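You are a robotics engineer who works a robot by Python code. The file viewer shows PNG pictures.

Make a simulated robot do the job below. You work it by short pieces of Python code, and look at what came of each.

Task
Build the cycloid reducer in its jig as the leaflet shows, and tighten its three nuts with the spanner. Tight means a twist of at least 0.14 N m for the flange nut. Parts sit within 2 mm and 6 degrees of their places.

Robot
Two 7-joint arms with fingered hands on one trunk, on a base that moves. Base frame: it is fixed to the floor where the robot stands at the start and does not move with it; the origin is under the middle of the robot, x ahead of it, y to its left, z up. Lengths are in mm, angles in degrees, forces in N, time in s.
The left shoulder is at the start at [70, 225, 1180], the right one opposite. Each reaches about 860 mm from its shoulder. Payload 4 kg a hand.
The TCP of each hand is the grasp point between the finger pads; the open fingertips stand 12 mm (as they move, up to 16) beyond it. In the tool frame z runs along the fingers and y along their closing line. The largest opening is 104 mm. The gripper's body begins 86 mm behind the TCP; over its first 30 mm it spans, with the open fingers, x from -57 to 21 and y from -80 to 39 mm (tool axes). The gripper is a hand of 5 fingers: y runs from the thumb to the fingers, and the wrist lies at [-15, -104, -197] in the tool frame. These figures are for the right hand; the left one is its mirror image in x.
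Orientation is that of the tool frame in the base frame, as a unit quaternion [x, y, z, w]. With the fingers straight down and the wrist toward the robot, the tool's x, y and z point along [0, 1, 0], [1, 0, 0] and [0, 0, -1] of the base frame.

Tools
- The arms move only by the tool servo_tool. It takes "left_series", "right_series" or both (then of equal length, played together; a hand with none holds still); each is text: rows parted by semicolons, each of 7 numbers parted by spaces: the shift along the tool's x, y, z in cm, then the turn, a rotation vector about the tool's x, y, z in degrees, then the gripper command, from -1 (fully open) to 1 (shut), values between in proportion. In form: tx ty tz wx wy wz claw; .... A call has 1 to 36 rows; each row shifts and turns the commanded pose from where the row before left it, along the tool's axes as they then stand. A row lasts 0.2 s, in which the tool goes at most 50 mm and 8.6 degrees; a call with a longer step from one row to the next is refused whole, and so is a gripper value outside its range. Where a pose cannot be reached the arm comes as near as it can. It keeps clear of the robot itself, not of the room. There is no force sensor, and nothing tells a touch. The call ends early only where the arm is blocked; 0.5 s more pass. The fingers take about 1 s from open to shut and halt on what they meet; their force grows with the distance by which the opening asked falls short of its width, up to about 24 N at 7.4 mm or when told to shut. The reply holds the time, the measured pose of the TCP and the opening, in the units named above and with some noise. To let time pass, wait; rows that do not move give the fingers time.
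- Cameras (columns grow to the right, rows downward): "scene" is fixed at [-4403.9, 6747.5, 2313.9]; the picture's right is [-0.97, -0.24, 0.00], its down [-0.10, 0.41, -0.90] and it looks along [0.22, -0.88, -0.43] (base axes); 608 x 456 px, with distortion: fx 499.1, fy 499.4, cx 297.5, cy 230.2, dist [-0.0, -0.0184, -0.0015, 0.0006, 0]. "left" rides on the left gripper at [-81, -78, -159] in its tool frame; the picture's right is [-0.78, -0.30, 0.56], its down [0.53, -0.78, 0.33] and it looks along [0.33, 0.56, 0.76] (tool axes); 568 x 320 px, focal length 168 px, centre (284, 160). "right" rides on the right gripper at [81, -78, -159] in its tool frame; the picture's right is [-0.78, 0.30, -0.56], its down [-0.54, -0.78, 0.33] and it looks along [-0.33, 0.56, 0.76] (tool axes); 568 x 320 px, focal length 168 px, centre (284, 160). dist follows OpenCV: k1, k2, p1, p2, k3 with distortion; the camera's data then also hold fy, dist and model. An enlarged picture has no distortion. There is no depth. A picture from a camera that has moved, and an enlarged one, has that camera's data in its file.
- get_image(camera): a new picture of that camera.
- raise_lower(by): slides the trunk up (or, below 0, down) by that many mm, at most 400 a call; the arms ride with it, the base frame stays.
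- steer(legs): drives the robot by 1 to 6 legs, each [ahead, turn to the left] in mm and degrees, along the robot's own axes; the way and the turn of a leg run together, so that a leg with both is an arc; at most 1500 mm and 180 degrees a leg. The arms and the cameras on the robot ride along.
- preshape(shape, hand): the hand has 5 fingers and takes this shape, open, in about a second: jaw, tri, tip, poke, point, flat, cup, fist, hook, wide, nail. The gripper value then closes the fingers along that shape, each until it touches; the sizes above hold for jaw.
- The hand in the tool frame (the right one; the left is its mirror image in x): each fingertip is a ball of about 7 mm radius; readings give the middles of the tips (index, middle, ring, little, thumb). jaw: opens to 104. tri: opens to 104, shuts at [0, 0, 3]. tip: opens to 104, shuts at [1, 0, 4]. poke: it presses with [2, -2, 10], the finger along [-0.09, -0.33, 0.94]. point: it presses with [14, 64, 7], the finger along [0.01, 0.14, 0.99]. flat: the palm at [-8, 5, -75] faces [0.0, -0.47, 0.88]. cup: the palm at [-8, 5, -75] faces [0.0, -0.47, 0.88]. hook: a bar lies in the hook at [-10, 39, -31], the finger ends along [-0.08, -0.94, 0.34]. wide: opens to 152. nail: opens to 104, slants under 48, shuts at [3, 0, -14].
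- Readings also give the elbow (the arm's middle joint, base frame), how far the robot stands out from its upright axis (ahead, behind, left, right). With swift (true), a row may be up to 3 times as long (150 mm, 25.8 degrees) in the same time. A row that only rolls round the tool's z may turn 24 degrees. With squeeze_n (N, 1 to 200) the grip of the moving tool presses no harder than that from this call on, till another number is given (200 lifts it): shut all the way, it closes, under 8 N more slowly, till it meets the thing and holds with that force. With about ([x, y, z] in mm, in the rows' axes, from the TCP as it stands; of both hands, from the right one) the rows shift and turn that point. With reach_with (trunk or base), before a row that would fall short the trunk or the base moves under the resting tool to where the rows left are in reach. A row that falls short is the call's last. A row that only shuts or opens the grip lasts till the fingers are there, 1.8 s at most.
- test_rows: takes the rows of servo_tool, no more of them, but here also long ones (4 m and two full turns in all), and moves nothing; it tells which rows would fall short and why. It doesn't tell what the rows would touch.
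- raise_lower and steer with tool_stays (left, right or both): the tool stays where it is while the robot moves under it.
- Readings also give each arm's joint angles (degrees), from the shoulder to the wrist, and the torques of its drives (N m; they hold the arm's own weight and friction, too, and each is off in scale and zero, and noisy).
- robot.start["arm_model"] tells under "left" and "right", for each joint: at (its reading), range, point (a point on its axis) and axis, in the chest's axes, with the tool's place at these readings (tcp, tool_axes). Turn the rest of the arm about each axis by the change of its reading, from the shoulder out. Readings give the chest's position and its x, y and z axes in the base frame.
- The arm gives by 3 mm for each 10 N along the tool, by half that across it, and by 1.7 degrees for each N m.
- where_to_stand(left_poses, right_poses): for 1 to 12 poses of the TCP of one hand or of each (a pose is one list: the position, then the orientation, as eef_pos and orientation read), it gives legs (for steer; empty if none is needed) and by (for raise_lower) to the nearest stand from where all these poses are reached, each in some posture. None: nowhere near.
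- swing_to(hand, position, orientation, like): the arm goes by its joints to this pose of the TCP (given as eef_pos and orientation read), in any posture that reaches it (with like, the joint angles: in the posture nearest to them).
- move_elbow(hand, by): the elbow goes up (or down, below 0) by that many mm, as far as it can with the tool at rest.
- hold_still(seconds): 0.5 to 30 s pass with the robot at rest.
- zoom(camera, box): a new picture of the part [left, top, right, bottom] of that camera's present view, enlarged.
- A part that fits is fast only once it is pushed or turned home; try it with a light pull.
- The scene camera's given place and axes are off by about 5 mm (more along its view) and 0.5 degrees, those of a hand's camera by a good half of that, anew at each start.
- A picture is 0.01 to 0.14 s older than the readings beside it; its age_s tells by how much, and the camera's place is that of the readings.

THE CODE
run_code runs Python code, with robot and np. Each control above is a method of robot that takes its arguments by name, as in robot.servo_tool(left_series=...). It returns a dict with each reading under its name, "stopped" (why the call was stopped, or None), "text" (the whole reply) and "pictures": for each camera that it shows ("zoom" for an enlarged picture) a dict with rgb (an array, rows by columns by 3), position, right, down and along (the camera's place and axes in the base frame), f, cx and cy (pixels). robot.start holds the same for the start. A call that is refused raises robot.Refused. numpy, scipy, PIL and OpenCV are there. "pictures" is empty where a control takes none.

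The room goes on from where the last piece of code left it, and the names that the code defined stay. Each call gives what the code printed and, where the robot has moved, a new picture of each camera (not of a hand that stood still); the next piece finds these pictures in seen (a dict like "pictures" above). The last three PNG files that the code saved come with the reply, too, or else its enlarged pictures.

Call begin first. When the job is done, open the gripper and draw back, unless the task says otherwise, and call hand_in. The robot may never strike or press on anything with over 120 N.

Request:
begin()

```text
The code runs in /workdir/runs/start0.
time_s: 0.0
left_eef_pos: [473.9, 265.3, 1195.9]
left_orientation: [0.707, 0.707, 0.0, 0.0]
left_opening: 103.7
left_shape: jaw
left_fingertips: [[-6.0, 58.0, 3.4], [10.8, 59.1, 3.9], [28.0, 59.9, 0.1], [42.9, 57.2, -18.5], [0.2, -59.3, 2.8]]
left_joint angles: [82.7, 52.1, -35.6, 116.6, 72.8, -115.2, 48.0]
left_joint torques: [11.21, 0.97, 4.73, -0.77, -0.55, 0.46, 0.06]
left_elbow: [282.2, 479.6, 1167.5]
right_eef_pos: [496.6, -110.7, 1140.2]
right_orientation: [0.707, 0.707, 0.0, 0.0]
right_opening: 103.7
right_shape: jaw
right_fingertips: [[5.8, 58.9, 3.9], [-11.5, 58.5, 3.7], [-27.8, 58.7, -0.1], [-43.3, 57.3, -18.8], [0.4, -59.3, 1.9]]
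right_joint angles: [92.1, 35.3, -61.6, 116.3, -113.1, 107.2, -109.6]
right_joint torques: [14.46, -0.68, 6.8, -1.74, -0.43, -0.26, -0.01]
right_elbow: [349.2, -401.7, 1198.0]
trunk travel left (down, up): [-675.0, 265.0]
robot x, y, heading: [1.1, -0.7, 0.3]
stands out: [573.0, 270.0, 559.0, 476.0]
chest position: [-0.9, 0.2, 1180.4]
chest axes: [[1.0, 0.0, -0.0002], [0.0, 1.0, -0.0001], [0.0002, 0.0001, 1.0]]
at 0 s; pictures: scene, right, left
```

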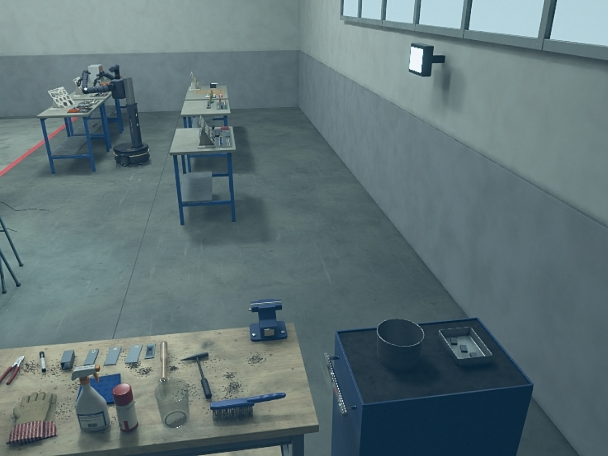

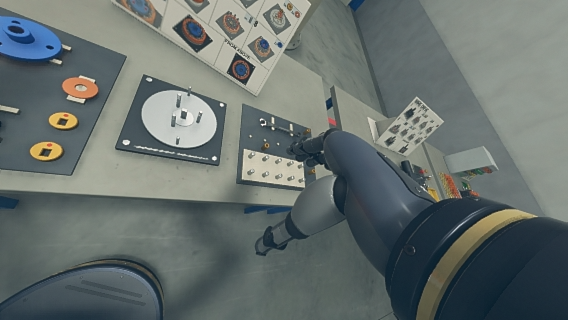

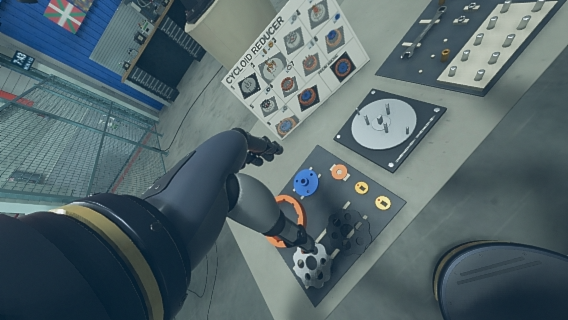

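```python
from PIL import Image
import cv2, json
print(robot.start.keys())
print(robot.start['arm_model'])
for c in ['left','right','scene']:
    p=robot.start['pictures'][c]
    print(c,{k:v for k,v in p.items() if k!='rgb'})
r=robot.zoom(camera='left',box=[215,0,375,145])
print(r['text'])
p=r['pictures']['zoom']; print(p['rgb'].shape,{k:v for k,v in p.items() if k!='rgb'})
```

```text
dict_keys(['stopped', 'text', 'time_s', 'left_eef_pos', 'left_orientation', 'left_opening', 'left_shape', 'left_fingertips', 'left_joint angles', 'left_joint torques', 'left_elbow', 'right_eef_pos', 'right_orientation', 'right_opening', 'right_shape', 'right_fingertips', 'right_joint angles', 'right_joint torques', 'right_elbow', 'trunk travel left (down, up)', 'robot x, y, heading', 'stands out', 'chest position', 'chest axes', 'pictures', 'arm_model'])
{'left': {'at': [82.66, 52.09, -35.58, 116.57, 72.81, -115.17, 48.0], 'range': [[-66.0, 170.0], [-23.0, 147.0], [-147.0, 147.0], [2.0, 144.0], [-164.0, 164.0], [-115.0, 115.0], [-172.0, 172.0]], 'point': [[69.8, 154.9, 0.1], [69.8, 224.9, 0.1], [130.1, 303.0, -7.7], [282.0, 478.1, -10.8], [320.5, 422.3, 64.3], [368.5, 280.5, 212.7], [401.6, 280.5, 168.8]], 'axis': [[0.0, -1.0, -0.0001], [0.1276, -0.0001, 0.9918], [-0.6094, -0.789, 0.0784], [0.5622, -0.4996, -0.6591], [-0.2276, 0.6727, -0.7041], [-0.5934, -0.6691, -0.4474], [-0.6019, -0.0001, 0.7985]], 'slides': [False, False, False, False, False, False, False], 'tcp': [473.0, 265.6, 15.5], 'tool_axes': [[0.0, 1.0, 0.0001], [1.0, 0.0, 0.0001], [0.0001, 0.0001, -1.0]]}, 'right': {'at': [92.11, 35.29, -61.61, 116.34, -113.08, 107.23, -109.6], 'range': [[-66.0, 170.0], [-23.0, 147.0], [-147.0, 147.0], [2.0, 144.0], [-164.0, 164.0], [-115.0, 115.0], [-172.0, 172.0]], 'point': [[69.8, -155.1,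 0.1], [69.8, -225.1, 0.1], [150.5, -282.3, 3.1], [348.8, -401.4, 19.9], [375.4, -316.1, 67.4], [391.7, -126.4, 157.9], [424.8, -126.4, 114.0]], 'axis': [[0.0, -1.0, -0.0001], [0.0371, 0.0001, -0.9993], [0.8157, -0.5777, 0.0302], [-0.3071, -0.3882, 0.8689], [0.0774, 0.8998, 0.4293], [-0.7522, 0.3353, -0.5672], [0.6021, 0.0, -0.7985]], 'slides': [False, False, False, False, False, False, False], 'tcp': [496.2, -111.4, -39.3], 'tool_axes': [[-0.0001, 1.0, -0.0001], [1.0, 0.0001, 0.0003], [0.0003, -0.0001, -1.0]]}}
left {'position': array([ 394.5,  184.5, 1356. ]), 'right': array([-0.296 , -0.777 , -0.5555]), 'down': array([-0.7771,  0.534 , -0.3329]), 'along': array([ 0.5553,  0.3331, -0.762 ]), 'f': 168.4, 'cx': 284.0, 'cy': 160.0, 'age_s': 0.083}
right {'position': array([ 417.4,  -30. , 1299.7]), 'right': array([ 0.296 , -0.7765,  0.5563]), 'down': array([-0.7767, -0.5346, -0.333 ]), 'along': array([ 0.556 , -0.3335, -0.7613]), 'f': 168.4, 'cx': 284.0, 'cy': 160.0, 'age_s': 0.076}
scene {'position': array([-4403.9,  6747.5,  2313.9]), 'right': array([-0.9704, -0.2414,  0.    ]), 'down': array([-0.1031,  0.4144, -0.9043]), 'along': array([ 0.2182, -0.8775, -0.427 ]), 'f': 499.1, 'cx': 297.5, 'cy': 230.2, 'fy': 499.4, 'dist': array([-0.    , -0.0184, -0.0015,  0.0006,  0.    ]), 'model': 'radial', 'age_s': 0.074}
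2.21 times; it has an f, cx and cy of its own
(320, 568, 3) {'position': array([ 394.5,  184.5, 1356. ]), 'right': array([-0.296 , -0.777 , -0.5555]), 'down': array([-0.7771,  0.534 , -0.3329]), 'along': array([ 0.5553,  0.3331, -0.762 ]), 'f': 371.6, 'cx': 259.7, 'cy': 353.1, 'age_s': 0.083}
at 0 s; pictures: 002_zoom.png
```

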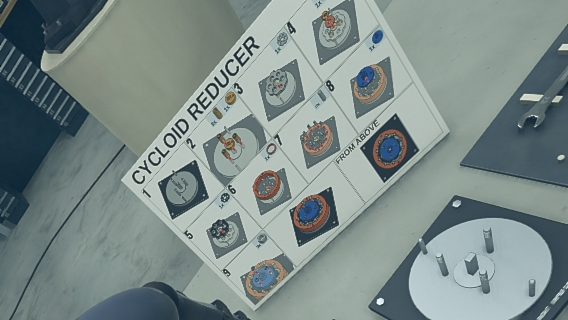

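```python
import time
from scipy.spatial.transform import Rotation as Rot
def proj(p,X):
    X=np.asarray(X,float); d=X-p['position']
    z=d@p['along']
    return np.stack([p['cx']+p['f']*(d@p['right'])/z, p['cy']+p['f']*(d@p['down'])/z],-1)
def ray(p,u,v):
    d=p['along']+p['right']*(u-p['cx'])/p['f']+p['down']*(v-p['cy'])/p['f']
    return d/np.linalg.norm(d)
def onz(p,u,v,z):
    d=ray(p,u,v); return p['position']+d*(z-p['position'][2])/d[2]
def tri(obs):
    A=np.zeros((3,3));b=np.zeros(3)
    for p,u,v in obs:
        d=ray(p,u,v);M=np.eye(3)-np.outer(d,d);A+=M;b+=M@p['position']
    X=np.linalg.solve(A,b)
    return X,[float(np.linalg.norm(np.cross(X-p['position'],ray(p,u,v)))) for p,u,v in obs]
def Z(cam,box):
    return robot.zoom(camera=cam,box=[float(b) for b in box])['pictures']['zoom']
def save(a,name):
    Image.fromarray(np.ascontiguousarray(a)).save(name)
t0=time.time()
for b in [[215,60,309,113],[215.5,60.5,309.5,113.5]]:
    p=Z('left',b); print(p['f'],p['cx'],p['cy'],p['rgb'].shape,time.time()-t0)
```

```text
1016.7 416.8 603.8 (320, 568, 3) 0.7511334419250488
1016.7 413.8 600.8 (320, 568, 3) 1.19598388671875
at 0 s; pictures: 003_zoom.png, 004_zoom.png
```

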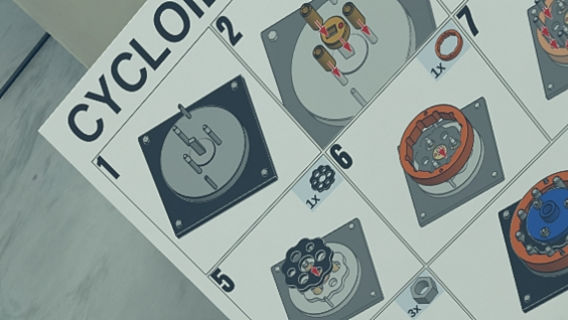

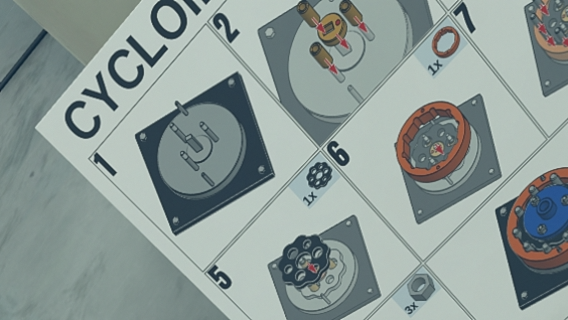

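```python
def mosaic(cam,box,k=6):
    # returns a picture dict, k-times enlarged, of the box
    l,t,r,b=box
    l=max(0,l);t=max(0,t);r=min(568,r);b=min(320,b)
    w,h=568/k,320/k
    nx=max(1,int(np.ceil((r-l)/(w-2))));ny=max(1,int(np.ceil((b-t)/(h-2))))
    xs=np.linspace(l,r-w,nx) if nx>1 else [min(max(0,(l+r-w)/2),568-w)]
    ys=np.linspace(t,b-h,ny) if ny>1 else [min(max(0,(t+b-h)/2),320-h)]
    f=168.4*k
    W=int((r-l)*k);H=int((b-t)*k)
    out=np.zeros((H,W,3),np.uint8)
    cx=(284-l)*k;cy=(160-t)*k
    for y in ys:
        for x in xs:
            p=Z(cam,[x,y,x+w,y+h])
            s=f/p['f']
            M=np.array([[s,0,cx-s*p['cx']],[0,s,cy-s*p['cy']]])
            im=cv2.warpAffine(p['rgb'],M,(W,H),flags=cv2.INTER_LINEAR,borderMode=cv2.BORDER_REPLICATE)
            m=cv2.warpAffine(np.ones(p['rgb'].shape[:2],np.uint8),M,(W,H),flags=cv2.INTER_NEAREST)
            out[m>0]=im[m>0]
    q={kk:p[kk] for kk in ['position','right','down','along']}
    q.update(rgb=out,f=f,cx=cx,cy=cy,cam=cam)
    return q
def plane(p,O,ex,ey,w,h,s):
    # O: top-left corner, ex: right, ey: down, w,h mm, s px/mm
    U,V=np.meshgrid(np.arange(int(w*s))/s,np.arange(int(h*s))/s)
    X=np.asarray(O,float)+U[...,None]*np.asarray(ex,float)+V[...,None]*np.asarray(ey,float)
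    uv=proj(p,X).astype(np.float32)
    return cv2.remap(p['rgb'],uv[...,0],uv[...,1],cv2.INTER_CUBIC)
L0=mosaic('left',[215,0,375,145])
save(L0['rgb'],'a.png')
R0=mosaic('right',[100,60,330,200])
save(R0['rgb'],'b.png')
L1=mosaic('left',[250,0,568,320],4)
save(L1['rgb'],'c.png')
```

```text
at 0 s; pictures: a.png, b.png, c.png
```

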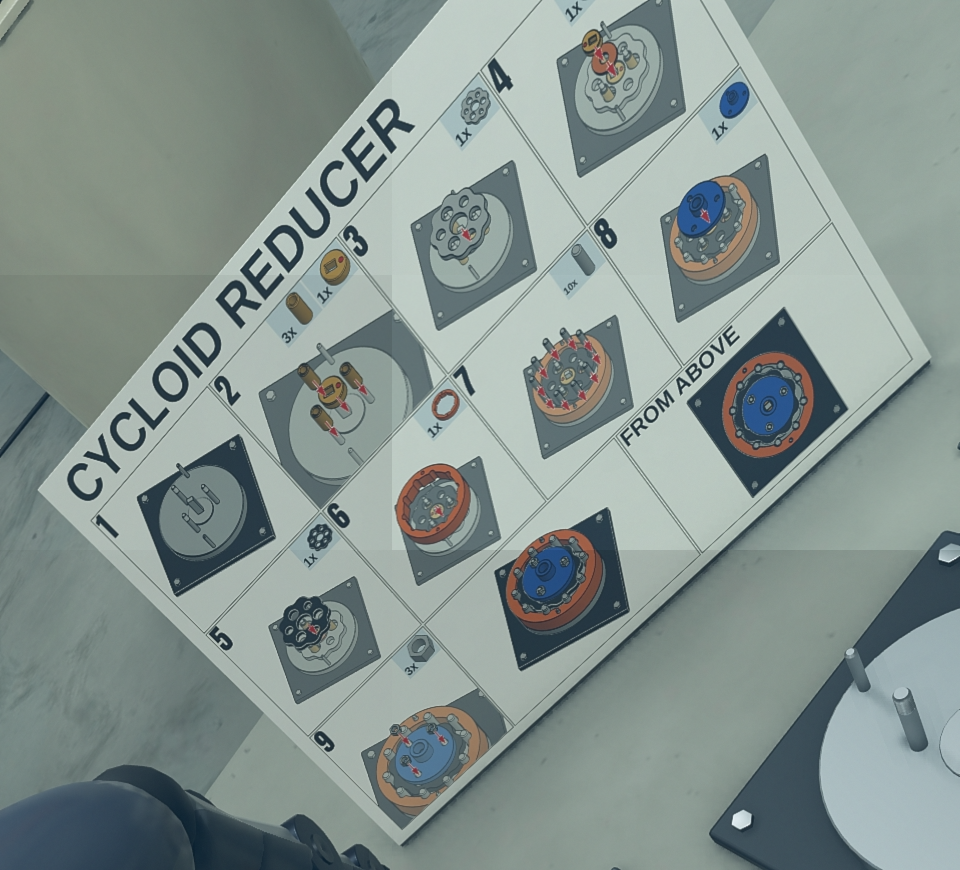

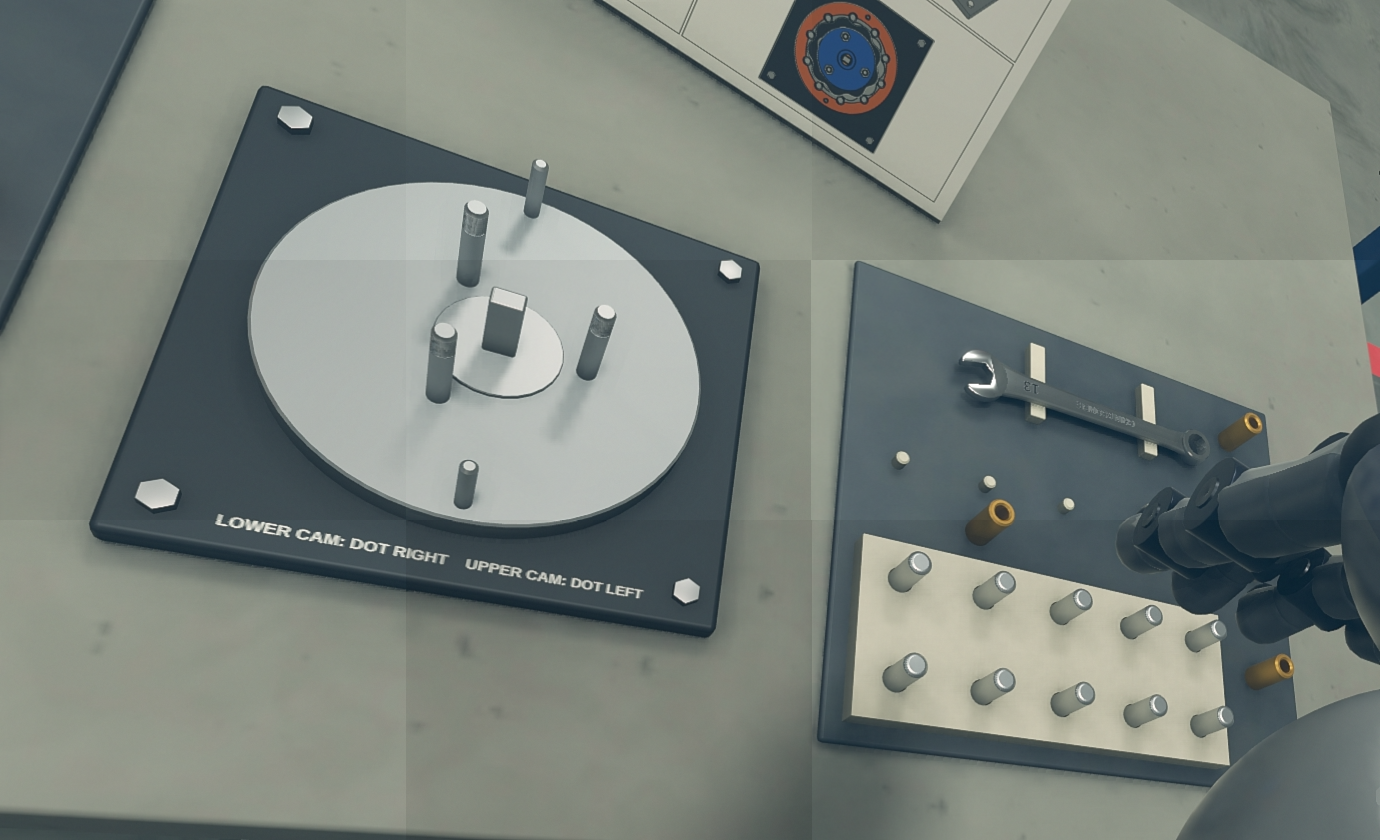

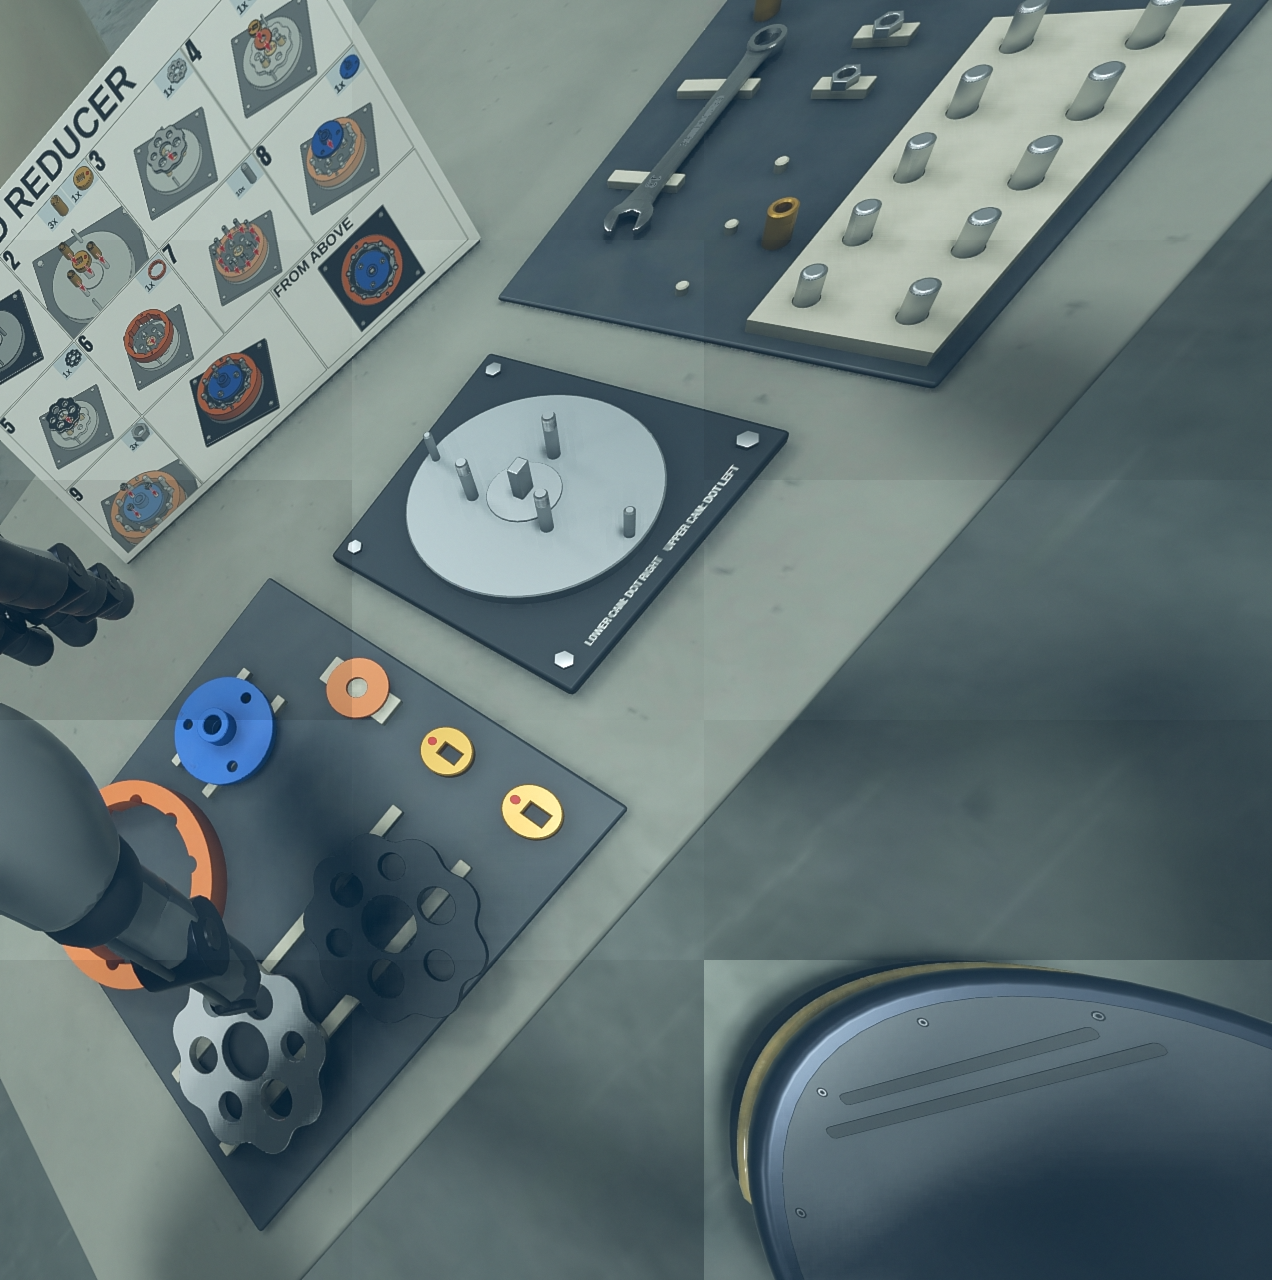

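```python
pairs={'boltFL':((294,117),(354,546)),'boltFR':((730,270),(493,369)),'boltNL':((157,493),(564,659)),'boltNR':((686,590),(747,439)),
'pinFar':((541,164),(428,435)),'pinNear':((470,465),(630,509)),'studA':((477,207),(461,461)),'studB':((444,330),(541,492)),'studC':((605,312),(548,416)),'key':((508,297),(518,465)),
'pin1':((919,562),(815,270)),'pin6':((916,662),(928,285)),'bush':((1001,513),(786,208)),'leafR':((941,220),(481,242)),'matFL':((857,262),(499,298))}
for k,(a,b) in pairs.items():
    X,e=tri([(R0,*a),(L1,*b)]);print(k,X.round(1),np.round(e,1))
```

```text
boltFL [695.1 188.3 880. ] [1.2 1.2]
boltFR [761.2  33.  879.2] [0.7 0.7]
boltNL [540.4 122.6 877.8] [0.9 0.9]
boltNR [606.4 -33.  878. ] [0.6 0.6]
pinFar [713.8 104.5 921.7] [0.3 0.3]
pinNear [586.9  50.2 920.2] [0.6 0.6]
studA [669.5 102.7 936.1] [0.9 0.9]
studB [618.7  81.3 935.8] [0.8 0.8]
studC [663.1  48.6 934.4] [0.5 0.5]
key [649.9  77.6 925.9] [0.4 0.4]
pin1 [ 664.4 -109.5  905.2] [0.6 0.6]
pin6 [ 618.9 -128.7  905.6] [0.3 0.3]
bush [ 718.7 -135.9  898.3] [0.1 0.1]
leafR [890.8 -34.1 868.8] [1.2 1.2]
matFL [826.8 -10.7 867.5] [0.3 0.3]
at 0 s; pictures: none, as the robot has not moved
```

```python
th=np.radians(23.0)
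eF=np.array([np.cos(th),np.sin(th),0]);eL=np.array([-np.sin(th),np.cos(th),0]);eZ=np.array([0,0,1.])
J0=np.array([650.3,77.6,0])
def top(p,c,z,w,h,s,F=None):
    F=eF if F is None else F
    Lf=np.cross(eZ,F)
    O=np.array([c[0],c[1],z])+F*h/2+Lf*w/2
    return plane(p,O,-Lf,-F,w,h,s)
LA=mosaic('left',[130,0,568,320],4)
RA=mosaic('right',[0,0,400,260],4)
a=top(LA,J0,868,1300,700,1.1);b=top(RA,J0,868,1300,700,1.1)
save(np.vstack([a,b]),'a.png')
# leaflet corners
for nm,(uv) in {'BR':(931,360),'BL':(403,844),'TL':(39,491)}.items():
    print(nm,onz(L0,*uv,868), ray(L0,*uv))
```

```text
BR [892.1332181  -34.94320597 868.        ] [ 0.68102631 -0.30031475 -0.66784296]
BL [834.90897438 375.04883242 868.        ] [ 0.64348989  0.27841451 -0.71302604]
TL [1641.97544963  638.81513669  868.        ] [ 0.88193493  0.3211898  -0.34500418]
at 0 s; pictures: a.png
```

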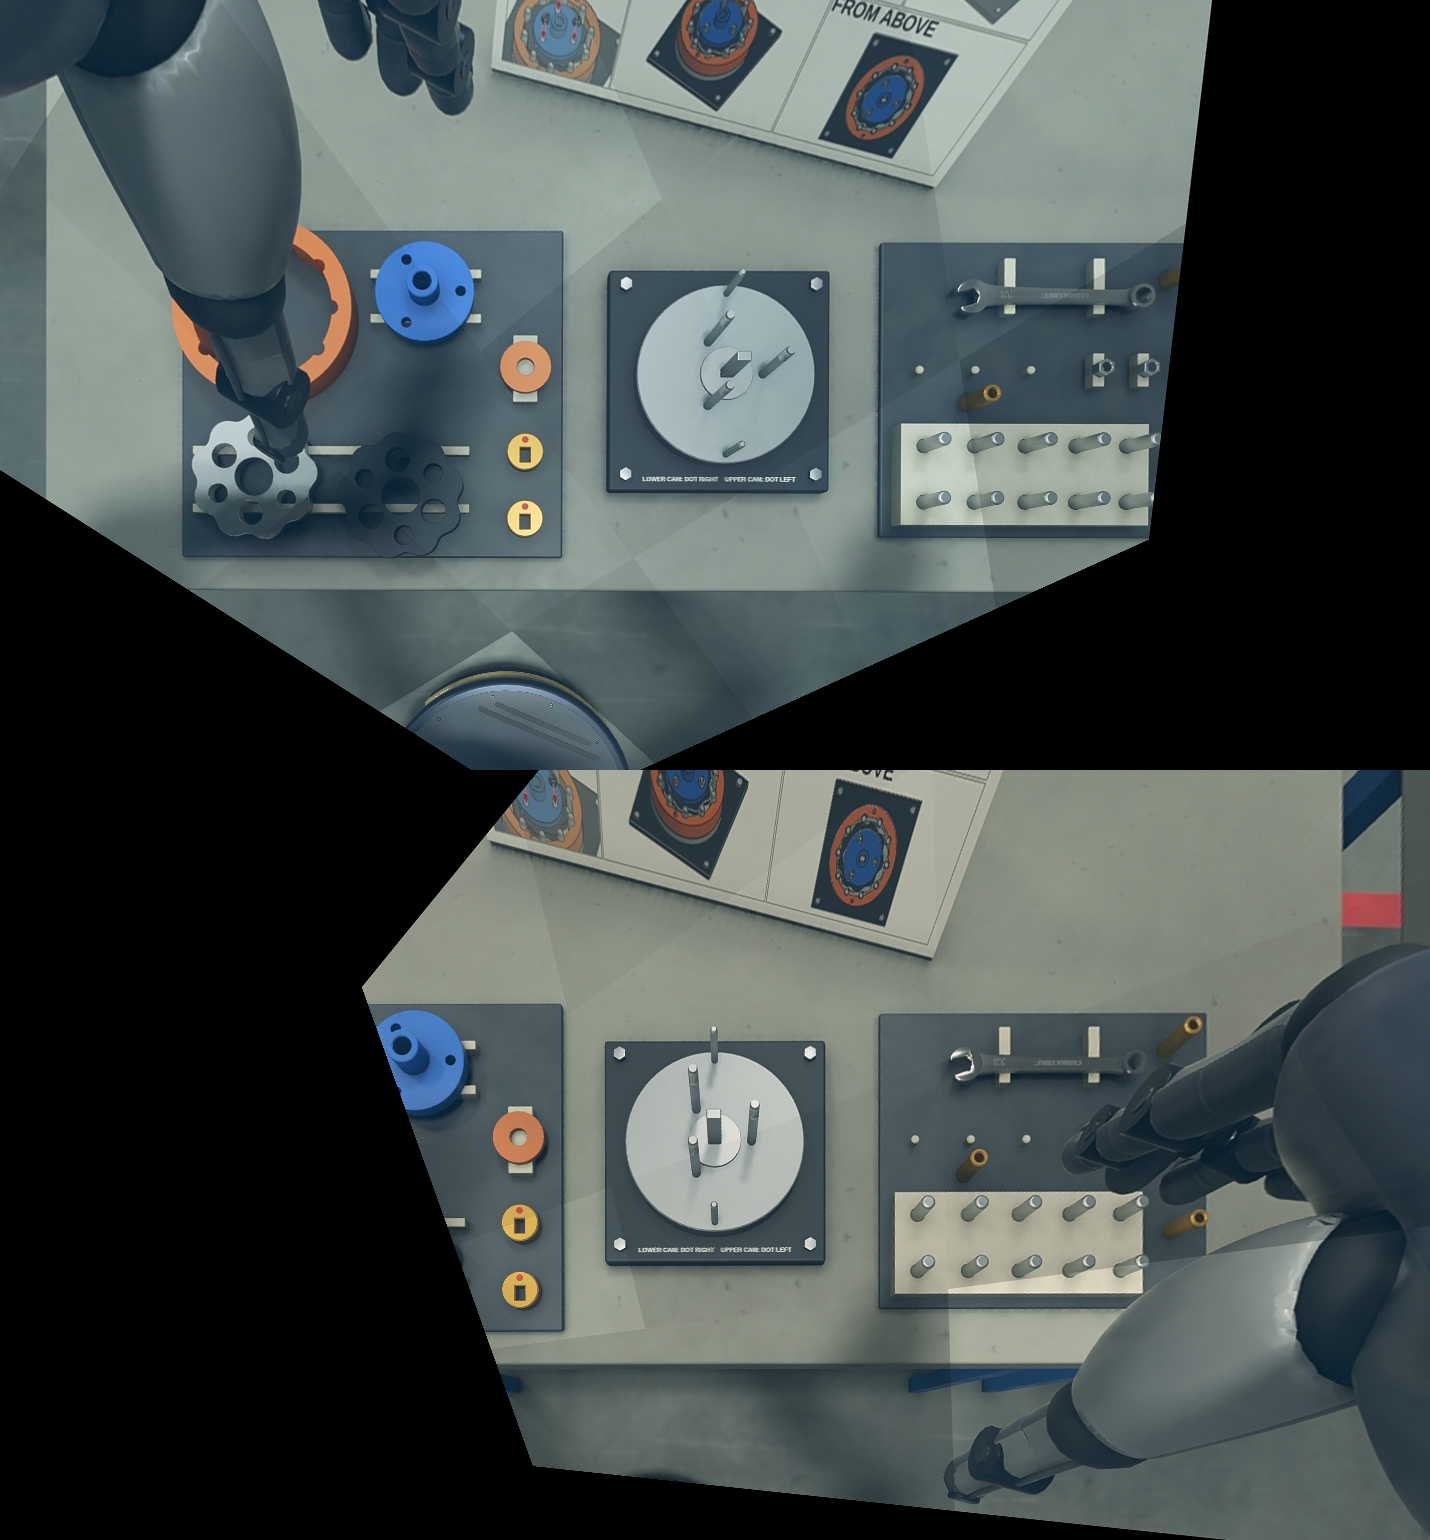

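```python
BR=onz(L0,931,360,868);BL=onz(L0,403,844,868)
ex=(BR-BL)/np.linalg.norm(BR-BL)
d=ray(L0,39,491);t=((BL-L0['position'])@ex)/(d@ex);TL=L0['position']+t*d
print(TL,np.linalg.norm(BR-BL),np.linalg.norm(TL-BL))
ey=(BL-TL)/np.linalg.norm(TL-BL)
LEAF=(TL,ex,ey,np.linalg.norm(BR-BL),np.linalg.norm(TL-BL))
save(plane(L0,*LEAF,3.6),'a.png')
```

```text
[ 969.1721198   393.78848158 1131.19397713] 413.96628560030797 296.05546146732485
at 0 s; pictures: a.png
```

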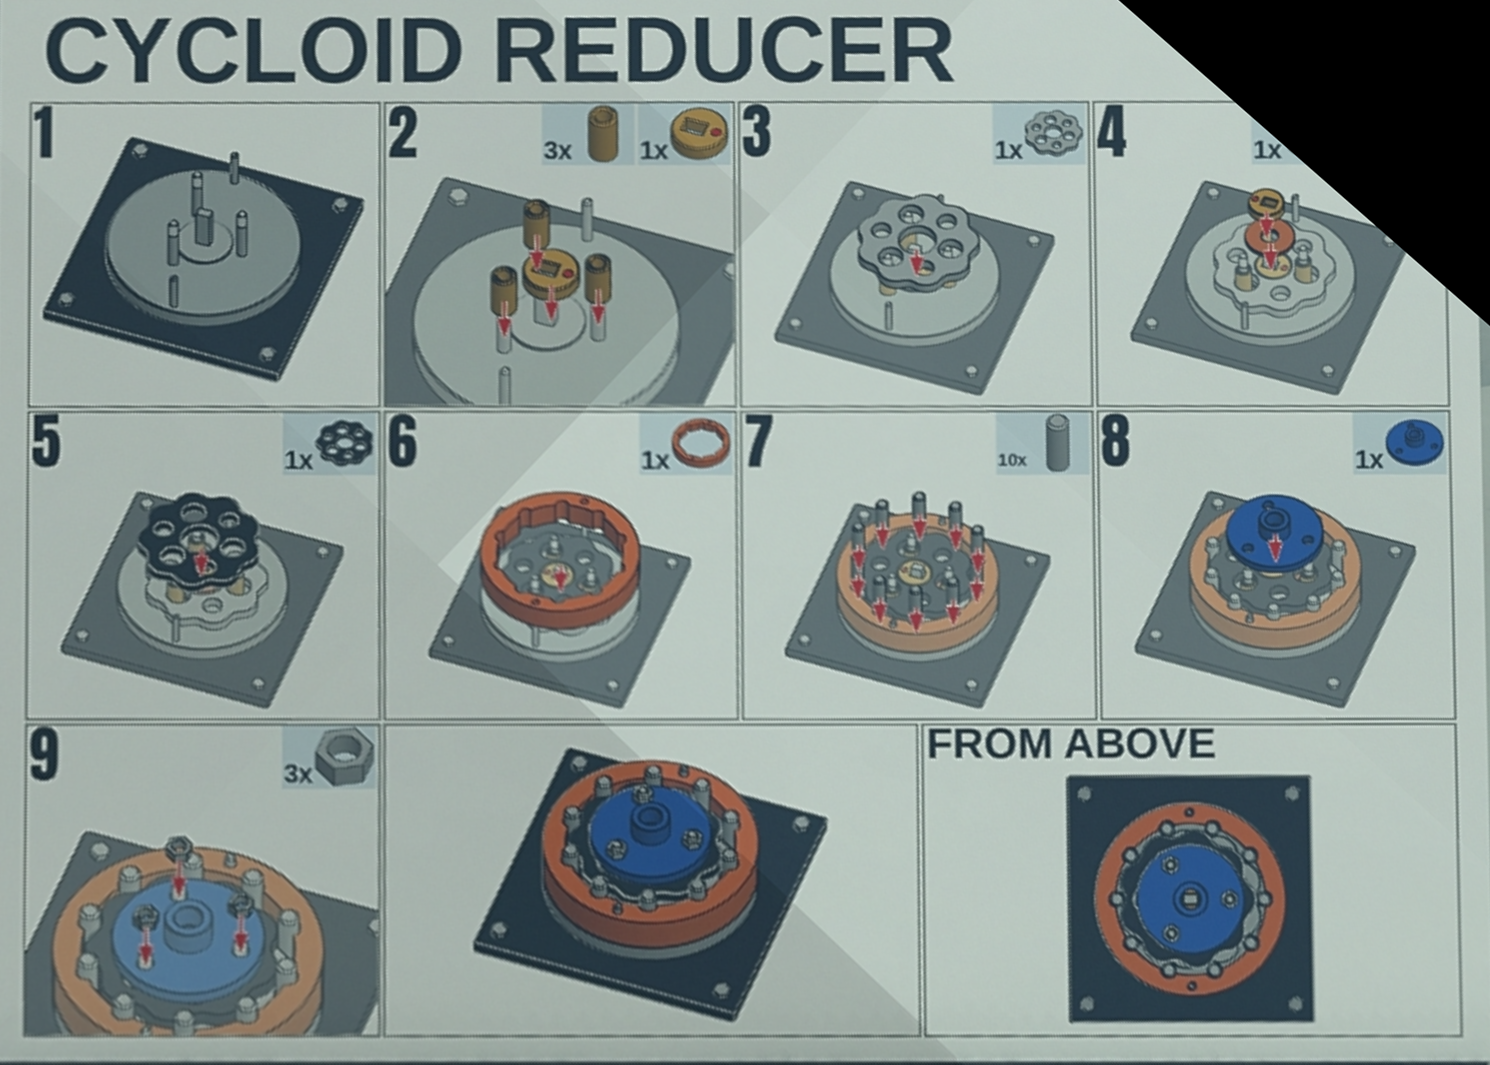

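```python
from scipy.optimize import least_squares
AM=robot.start['arm_model']
def fk(h,q):
    m=AM[h];Rr=np.eye(3);t=np.zeros(3);pts=[]
    for i in range(7):
        a=np.array(m['axis'][i]);a=a/np.linalg.norm(a);p=np.array(m['point'][i])
        pts.append(Rr@p+t)
        Ri=Rot.from_rotvec(a*np.radians(q[i]-m['at'][i])).as_matrix()
        t=Rr@(p-Ri@p)+t;Rr=Rr@Ri
    return Rr@np.array(m['tcp'])+t,Rr@np.array(m['tool_axes']).T,pts
def Rdown(psi):
    c,s=np.cos(np.radians(psi)),np.sin(np.radians(psi))
    y=np.array([c,s,0]);z=np.array([0,0,-1.]);x=np.cross(y,z)
    return np.stack([x,y,z],1)
def ik(h,P,Rm,q0):
    rg=np.array(AM[h]['range'])
    def f(q):
        p,r,_=fk(h,q)
        return np.r_[(p-P),Rot.from_matrix(r@Rm.T).as_rotvec()*300,(q-q0)*0.003]
    s=least_squares(f,np.clip(q0,rg[:,0]+3.1,rg[:,1]-3.1),bounds=(rg[:,0]+3,rg[:,1]-3),max_nfev=60)
    return s.x,np.linalg.norm(s.fun[:6])
for D in [480,540,620]:
  for dz in [-280,-380]:
    for h in ['right']:
      for Ly in [0,-300]:
        P=np.array([D,Ly,dz]);q,e=ik(h,P,Rdown(0),np.array(AM[h]['at']));q00=q.copy()
        out=[]
        for sg in (1,-1):
            q=q00.copy();last=0
            for a in range(10,200,10):
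                q,e=ik(h,P,Rdown(sg*a),q)
                if e>1:break
                last=sg*a
            out.append(last)
        print(D,dz,h,Ly,q00.round(0),out)
```

```text
480 -280 right 0 [  71.   21.  -86.  115. -145.   95.  -91.] [60, -190]
480 -280 right -300 [  65.   75.  -79.  125. -135.   61. -119.] [30, -190]
480 -380 right 0 [  69.   20. -101.  107. -152.   82.  -82.] [70, -190]
480 -380 right -300 [  54.   70.  -84.  117. -151.   52. -111.] [30, -190]
540 -280 right 0 [  71.   20.  -83.  103. -144.   88.  -99.] [60, -190]
540 -280 right -300 [  57.   66.  -65.  113. -132.   64. -129.] [30, -190]
540 -380 right 0 [  62.   19.  -89.   96. -154.   79.  -97.] [60, -120]
540 -380 right -300 [  56.   63.  -80.  106. -144.   51. -120.] [30, -190]
620 -280 right 0 [  73.   16.  -82.   85. -141.   79. -109.] [50, -90]
620 -280 right -300 [  61.   55.  -65.   95. -130.   63. -139.] [20, -150]
620 -380 right 0 [  65.   14.  -86.   77. -149.   69. -107.] [40, -70]
620 -380 right -300 [  55.   51.  -71.   87. -137.   51. -134.] [20, -130]
at 0 s; pictures: none, as the robot has not moved
```

```python
r=robot.steer(legs=[[0,-36.2],[212,0],[0,59.2]])
print(r['text'])
```

```text
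time_s: 6.1
left_eef_pos: [504.3, 304.1, 1194.9]
left_orientation: [0.552, 0.834, 0.0, -0.001]
left_opening: 103.7
left_shape: jaw
left_fingertips: [[-6.0, 58.0, 3.4], [10.8, 59.1, 3.9], [28.0, 59.9, 0.1], [42.9, 57.2, -18.5], [0.2, -59.3, 2.8]]
left_joint angles: [82.6, 52.2, -35.5, 116.7, 72.9, -115.1, 48.0]
left_joint torques: [11.75, 0.96, 4.38, -0.82, -0.58, 0.39, 0.07]
left_elbow: [246.5, 421.4, 1170.8]
right_eef_pos: [674.1, -33.6, 1140.3]
right_orientation: [0.552, 0.834, -0.001, 0.0]
right_opening: 103.8
right_shape: jaw
right_fingertips: [[5.8, 58.9, 3.9], [-11.5, 58.5, 3.7], [-27.8, 58.7, -0.1], [-43.3, 57.3, -18.8], [0.4, -59.3, 1.9]]
right_joint angles: [92.1, 35.3, -61.7, 116.3, -113.1, 107.2, -109.6]
right_joint torques: [14.03, -0.46, 6.94, -1.74, -0.45, -0.31, 0.01]
right_elbow: [648.9, -358.6, 1200.4]
trunk travel left (down, up): [-675.0, 265.0]
robot x, y, heading: [170.8, -125.0, 23.1]
stands out: [573.0, 270.0, 559.0, 477.0]
chest position: [173.3, -125.2, 1180.7]
chest axes: [[0.9205, 0.3906, -0.0002], [-0.3906, 0.9205, 0.0004], [0.0003, -0.0003, 1.0]]
at 6 s; pictures: scene, right, left
```

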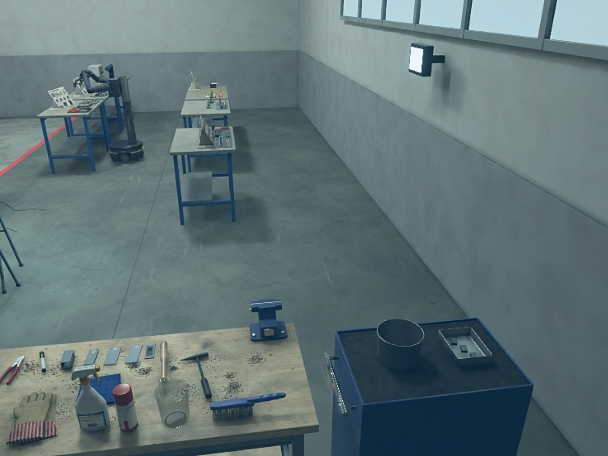

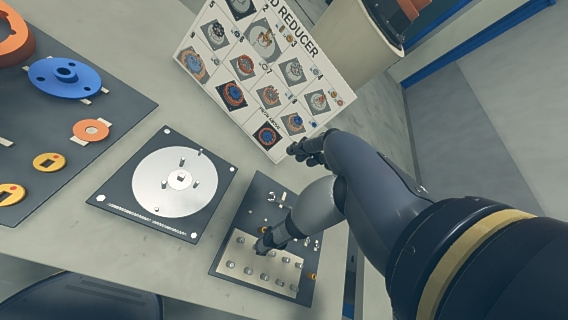

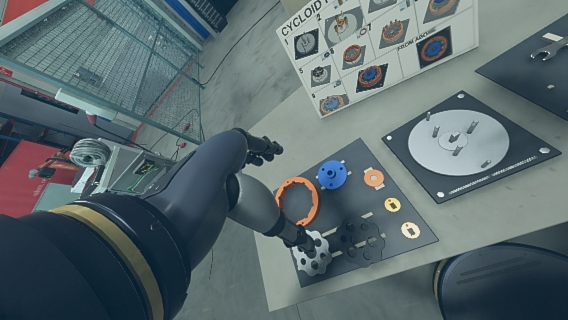

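```python
RT=np.stack([eF,eL,eZ],1)
def toT(X): return (np.asarray(X,float)-J0)@RT
def toB(X): return np.asarray(X,float)@RT.T+J0
def picT(p):
    q=dict(p);q['position']=toT(p['position'])
    for k in ['right','down','along']: q[k]=np.asarray(p[k])@RT
    return q
S={}
def upd(r):
    for k,v in r.items():
        if k not in('pictures','text'):S[k]=v
    if r.get('stopped'):print('STOPPED:',r['stopped'])
    return r
def pose(h,r=None):
    r=S if r is None else r
    return toT(r[h+'_eef_pos']),RT.T@Rot.from_quat(r[h+'_orientation']).as_matrix()
upd(r)
a=[]
for i in range(8):
    r=upd(robot.hold_still(seconds=0.5))
    a.append(np.r_[pose('left')[0],pose('right')[0]]); 
    p=robot.get_image(camera='right')
    print(a[-1].round(2),r['right_orientation'],p['pictures']['right']['position'],p['pictures']['right']['along'],list(p.keys()) if i==0 else '')
print(np.std(a,0))
print(type(r['left_orientation']),r['left_orientation'],r['left_joint angles'])
Rl=mosaic('right',[165,0,365,170])
save(plane(Rl,*LEAF,3.6),'a.png')
```

```text
[ -45.62  265.42 1194.8   -21.67 -111.71 1140.2 ] [0.552, 0.834, -0.001, 0.0] [ 570.1   10.9 1298.5] [ 0.6414 -0.0914 -0.7618] ['stopped', 'text', 'taken', 'pictures']
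[ -45.67  265.55 1194.8   -21.67 -111.71 1140.3 ] [0.552, 0.834, -0.001, 0.0] [ 570.1   11.  1298.5] [ 0.6414 -0.0915 -0.7617] 
[ -45.63  265.65 1194.8   -21.73 -111.58 1140.3 ] [0.552, 0.834, 0.0, 0.0] [ 570.    11.1 1298.6] [ 0.6415 -0.0914 -0.7617] 
[ -45.72  265.69 1194.8   -21.69 -111.49 1140.3 ] [0.552, 0.834, 0.0, 0.0] [ 570.    11.2 1298.6] [ 0.6415 -0.0914 -0.7617] 
[ -45.72  265.69 1194.8   -21.69 -111.49 1140.3 ] [0.552, 0.834, 0.0, 0.0] [ 570.    11.2 1298.6] [ 0.6415 -0.0914 -0.7617] 
[ -45.72  265.69 1194.8   -21.69 -111.49 1140.3 ] [0.552, 0.834, 0.0, 0.0] [ 570.    11.1 1298.6] [ 0.6415 -0.0915 -0.7617] 
[ -45.72  265.69 1194.8   -21.69 -111.49 1140.3 ] [0.552, 0.834, 0.0, 0.0] [ 570.    11.1 1298.6] [ 0.6415 -0.0915 -0.7617] 
[ -45.72  265.69 1194.8   -21.69 -111.49 1140.3 ] [0.552, 0.834, 0.0, 0.0] [ 570.    11.1 1298.6] [ 0.6415 -0.0915 -0.7617] 
[0.0427672  0.08952495 0.         0.01540091 0.0947711  0.03307189]
<class 'list'> [0.553, 0.833, 0.0, 0.0] [82.6, 52.2, -35.5, 116.6, 72.9, -115.2, 48.0]
at 10 s; pictures: scene, a.png
```

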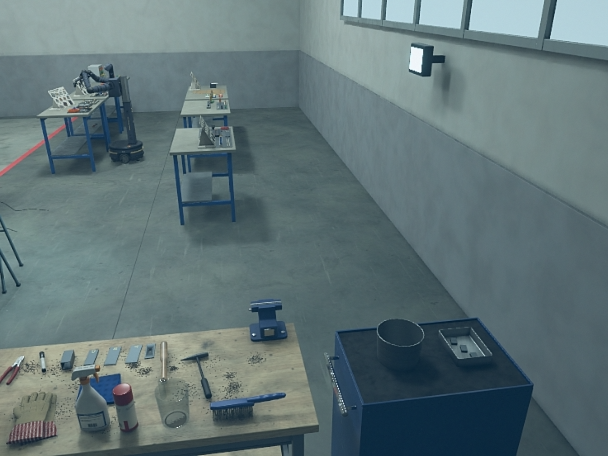

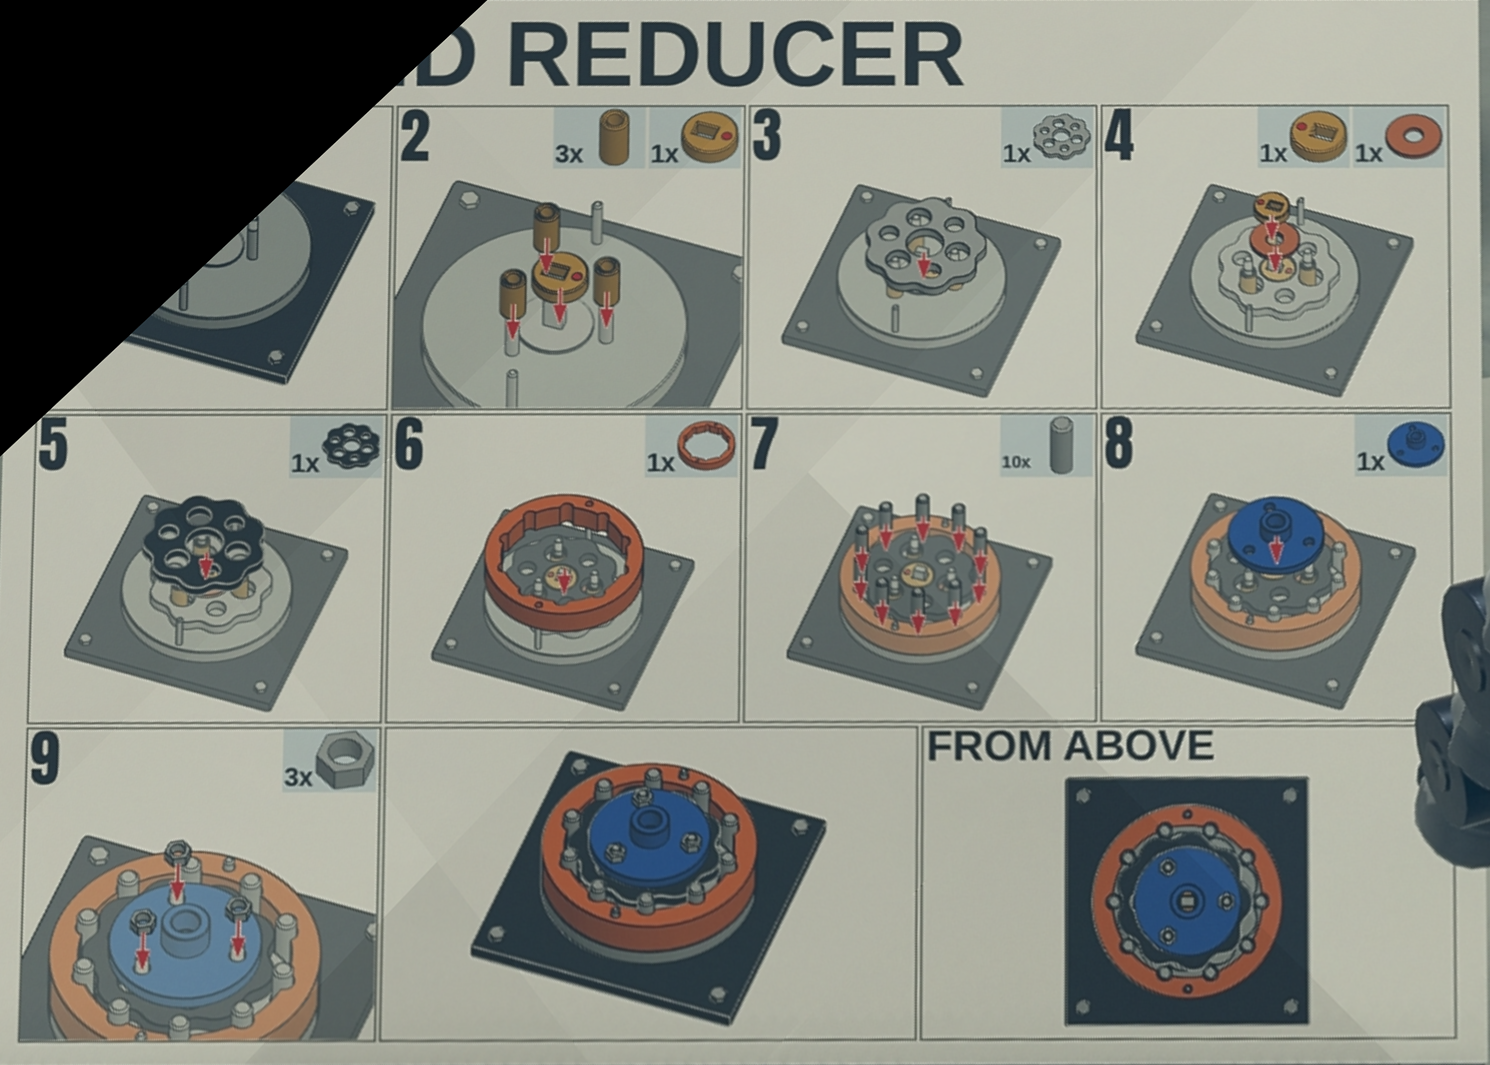

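```python
CMD={h:pose(h) for h in('left','right')}
GR={'left':-1.0,'right':-1.0}
def yaw(Rm): return np.degrees(np.arctan2(Rm[1,1],Rm[0,1]))
def fmt(rows): return '; '.join(' '.join('%.5f'%v for v in r) for r in rows)
def mkrows(h,wps,step,astep,start=None):
    P,Rm=CMD[h] if start is None else start
    rows=[];poses=[]
    for (P1,R1,g) in wps:
        P1=np.asarray(P1,float)
        w=Rot.from_matrix(Rm.T@R1).as_rotvec();ang=np.degrees(np.linalg.norm(w))
        n=max(1,int(np.ceil(max(np.linalg.norm(P1-P)/step,ang/astep)-1e-6)))
        P0,R0_=P,Rm
        for i in range(1,n+1):
            Pn=P0+(P1-P0)*i/n;Rn=R0_@Rot.from_rotvec(w*i/n).as_matrix()
            rows.append(np.r_[Rm.T@(Pn-P)/10,np.degrees(w/n),g]);poses.append((Pn,Rn))
            P,Rm=Pn,Rn
    return rows,poses
def err(h):
    p,r=pose(h);return (p-CMD[h][0]),np.degrees(Rot.from_matrix(r@CMD[h][1].T).as_rotvec())
def rep(h):
    p,r=pose(h);e,a=err(h)
    print(h,'P',p.round(1),'yaw %.1f'%yaw(r),'err',e.round(1),a.round(1),'open',S[h+'_opening'],'q',np.round(S[h+'_joint angles']).astype(int).tolist())
LAST={}
def path(h,wps,step=25,astep=7,quiet=False,**kw):
    rows,poses=mkrows(h,wps,step,astep)
    for i in range(0,len(rows),36):
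        r=upd(robot.servo_tool(**{h+'_series':fmt(rows[i:i+36])},**kw));LAST['r']=r
        j=min(len(rows),i+36)-1
        CMD[h]=poses[j];GR[h]=rows[j][6]
        if r['stopped']:
            rep(h);CMD[h]=pose(h);raise RuntimeError('stopped: '+str(r['stopped']))
    if not quiet:rep(h)
    return r
def go(h,P=None,R=None,g=None,**kw):
    P=CMD[h][0] if P is None else P
    R=CMD[h][1] if R is None else (Rdown(R) if np.isscalar(R) else R)
    return path(h,[(P,R,GR[h] if g is None else g)],**kw)
def rel(h,d,**kw): return go(h,CMD[h][0]+np.asarray(d,float),**kw)
def sync(h): CMD[h]=pose(h)
def chest():
    return toT(S['chest position']),RT.T@np.array(S['chest axes']).T
def ikT(h,P,Rm,q0=None):
    c,Rc=chest();q0=np.array(S[h+'_joint angles']) if q0 is None else np.array(q0,float)
    return ik(h,Rc.T@(np.asarray(P,float)-c),Rc.T@Rm,q0)
print(chest())
def yawrange(h,P,q0):
    q00,e=ikT(h,P,Rdown(0),q0);out=[]
    for sg in (-1,1):
        q=q00.copy();last=0
        for a in range(10,260,10):
            q,e=ikT(h,P,Rdown(sg*a),q)
            if e>1:break
            last=sg*a
        out.append(last)
    return q00.round(0),out
for h,Ps in [('left',[[0,0,930],[-70,180,880],[-80,420,880],[70,400,890]]),('right',[[0,0,930],[-70,-180,900],[70,-400,890]])]:
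    for P in Ps:
        for q0 in ([70,30,-80,110,-140,90,-100],[70,30,-80,110,40,-90,80]):
            print(h,P,yawrange(h,P,q0))
```

```text
(array([-5.18348896e+02,  1.46712176e-01,  1.18070000e+03]), array([[ 9.99999913e-01,  1.01150435e-03,  1.31123598e-04],
       [-1.01150435e-03,  9.99999913e-01,  5.29773725e-05],
       [-2.00000000e-04, -1.00000000e-04,  1.00000000e+00]]))
left [0, 0, 930] (array([  73.,   20.,  -81.,  109., -142.,   94.,  -98.]), [-60, 250])
left [0, 0, 930] (array([ 73.,  20., -81., 109.,  38., -94.,  82.]), [-220, 110])
left [-70, 180, 880] (array([  61.,   57.,  -81.,  133., -148.,   81., -102.]), [-50, 250])
left [-70, 180, 880] (array([ 53.,  56., -72., 133.,  31., -83.,  74.]), [-240, 80])
left [-80, 420, 880] (array([  65.,   94.,  -86.,  120., -126.,   40., -136.]), [-10, 250])
left [-80, 420, 880] (array([ 63.,  94., -85., 120.,  54., -40.,  44.]), [-190, 130])
left [70, 400, 890] (array([  61.,   68.,  -68.,   94., -119.,   52., -148.]), [-10, 170])
left [70, 400, 890] (array([ 64.,  69., -73.,  94.,  61., -51.,  33.]), [-110, 170])
right [0, 0, 930] (array([  73.,   20.,  -81.,  108., -142.,   94.,  -98.]), [-250, 60])
right [0, 0, 930] (array([ 73.,  20., -81., 108.,  38., -94.,  82.]), [-110, 220])
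right [-70, -180, 900] (array([  64.,   57.,  -80.,  134., -144.,   82., -102.]), [-250, 50])
right [-70, -180, 900] (array([ 62.,  57., -78., 134.,  35., -83.,  77.]), [-80, 240])
right [70, -400, 890] (array([  62.,   68.,  -70.,   94., -119.,   52., -148.]), [-170, 10])
right [70, -400, 890] (array([ 61.,  68., -69.,  94.,  61., -52.,  32.]), [-170, 110])
at 10 s; pictures: none, as the robot has not moved
```

```python
def campic(cam):
    p=picT(robot.get_image(camera=cam)['pictures'][cam]);p['cam']=cam;return p
def look(cam,pts,k=6,pad=4,p0=None):
    p0=campic(cam) if p0 is None else p0
    uv=proj(p0,np.asarray(pts,float))
    box=[uv[:,0].min()-pad,uv[:,1].min()-pad,uv[:,0].max()+pad,uv[:,1].max()+pad]
    q=picT(mosaic(cam,box,k));q['cam']=cam
    q['tcp']=pose(cam)
    return q
def boxpts(c,r,z0,z1,ry=None):
    ry=r if ry is None else ry
    return [[c[0]+a*r,c[1]+b*ry,z] for a in(-1,1) for b in(-1,1) for z in(z0,z1)]
def topT(p,c,z,w,h,s):
    # up = +F, right = -L ; centre pixel (w*s/2,h*s/2)
    return plane(p,[c[0]+h/2,c[1]+w/2,z],[0,-1,0],[-1,0,0],w,h,s)
CAL={'left':[],'right':[]}
def calpose(h,psi,xj,yj,z):
    Rm=Rdown(psi);sx=1 if h=='right' else -1
    P=np.array([0,0,z])-Rm@np.array([sx*xj,yj,0])
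    go(h,P,Rm,step=35,astep=8)
    upd(robot.hold_still(seconds=1.0))
    p=look(h,boxpts([0,0],100,875,936));CAL[h].append(p);return p
go('left',[-80,380,1120],0)
p=calpose('right',0,130,30,1040)
save(p['rgb'],'a.png')
```

```text
left P [ -81.9  380.  1119.2] yaw -0.2 err [-1.9  0.  -0.8] [ 0.   0.  -0.2] open 103.7 q [67, 87, -38, 122, 84, -85, 34]
right P [ -31.1 -130.3 1040.6] yaw 0.0 err [-1.1 -0.3  0.6] [0. 0. 0.] open 103.8 q [84, 44, -71, 126, -122, 97, -105]
at 14 s; pictures: scene, right, left, a.png
```

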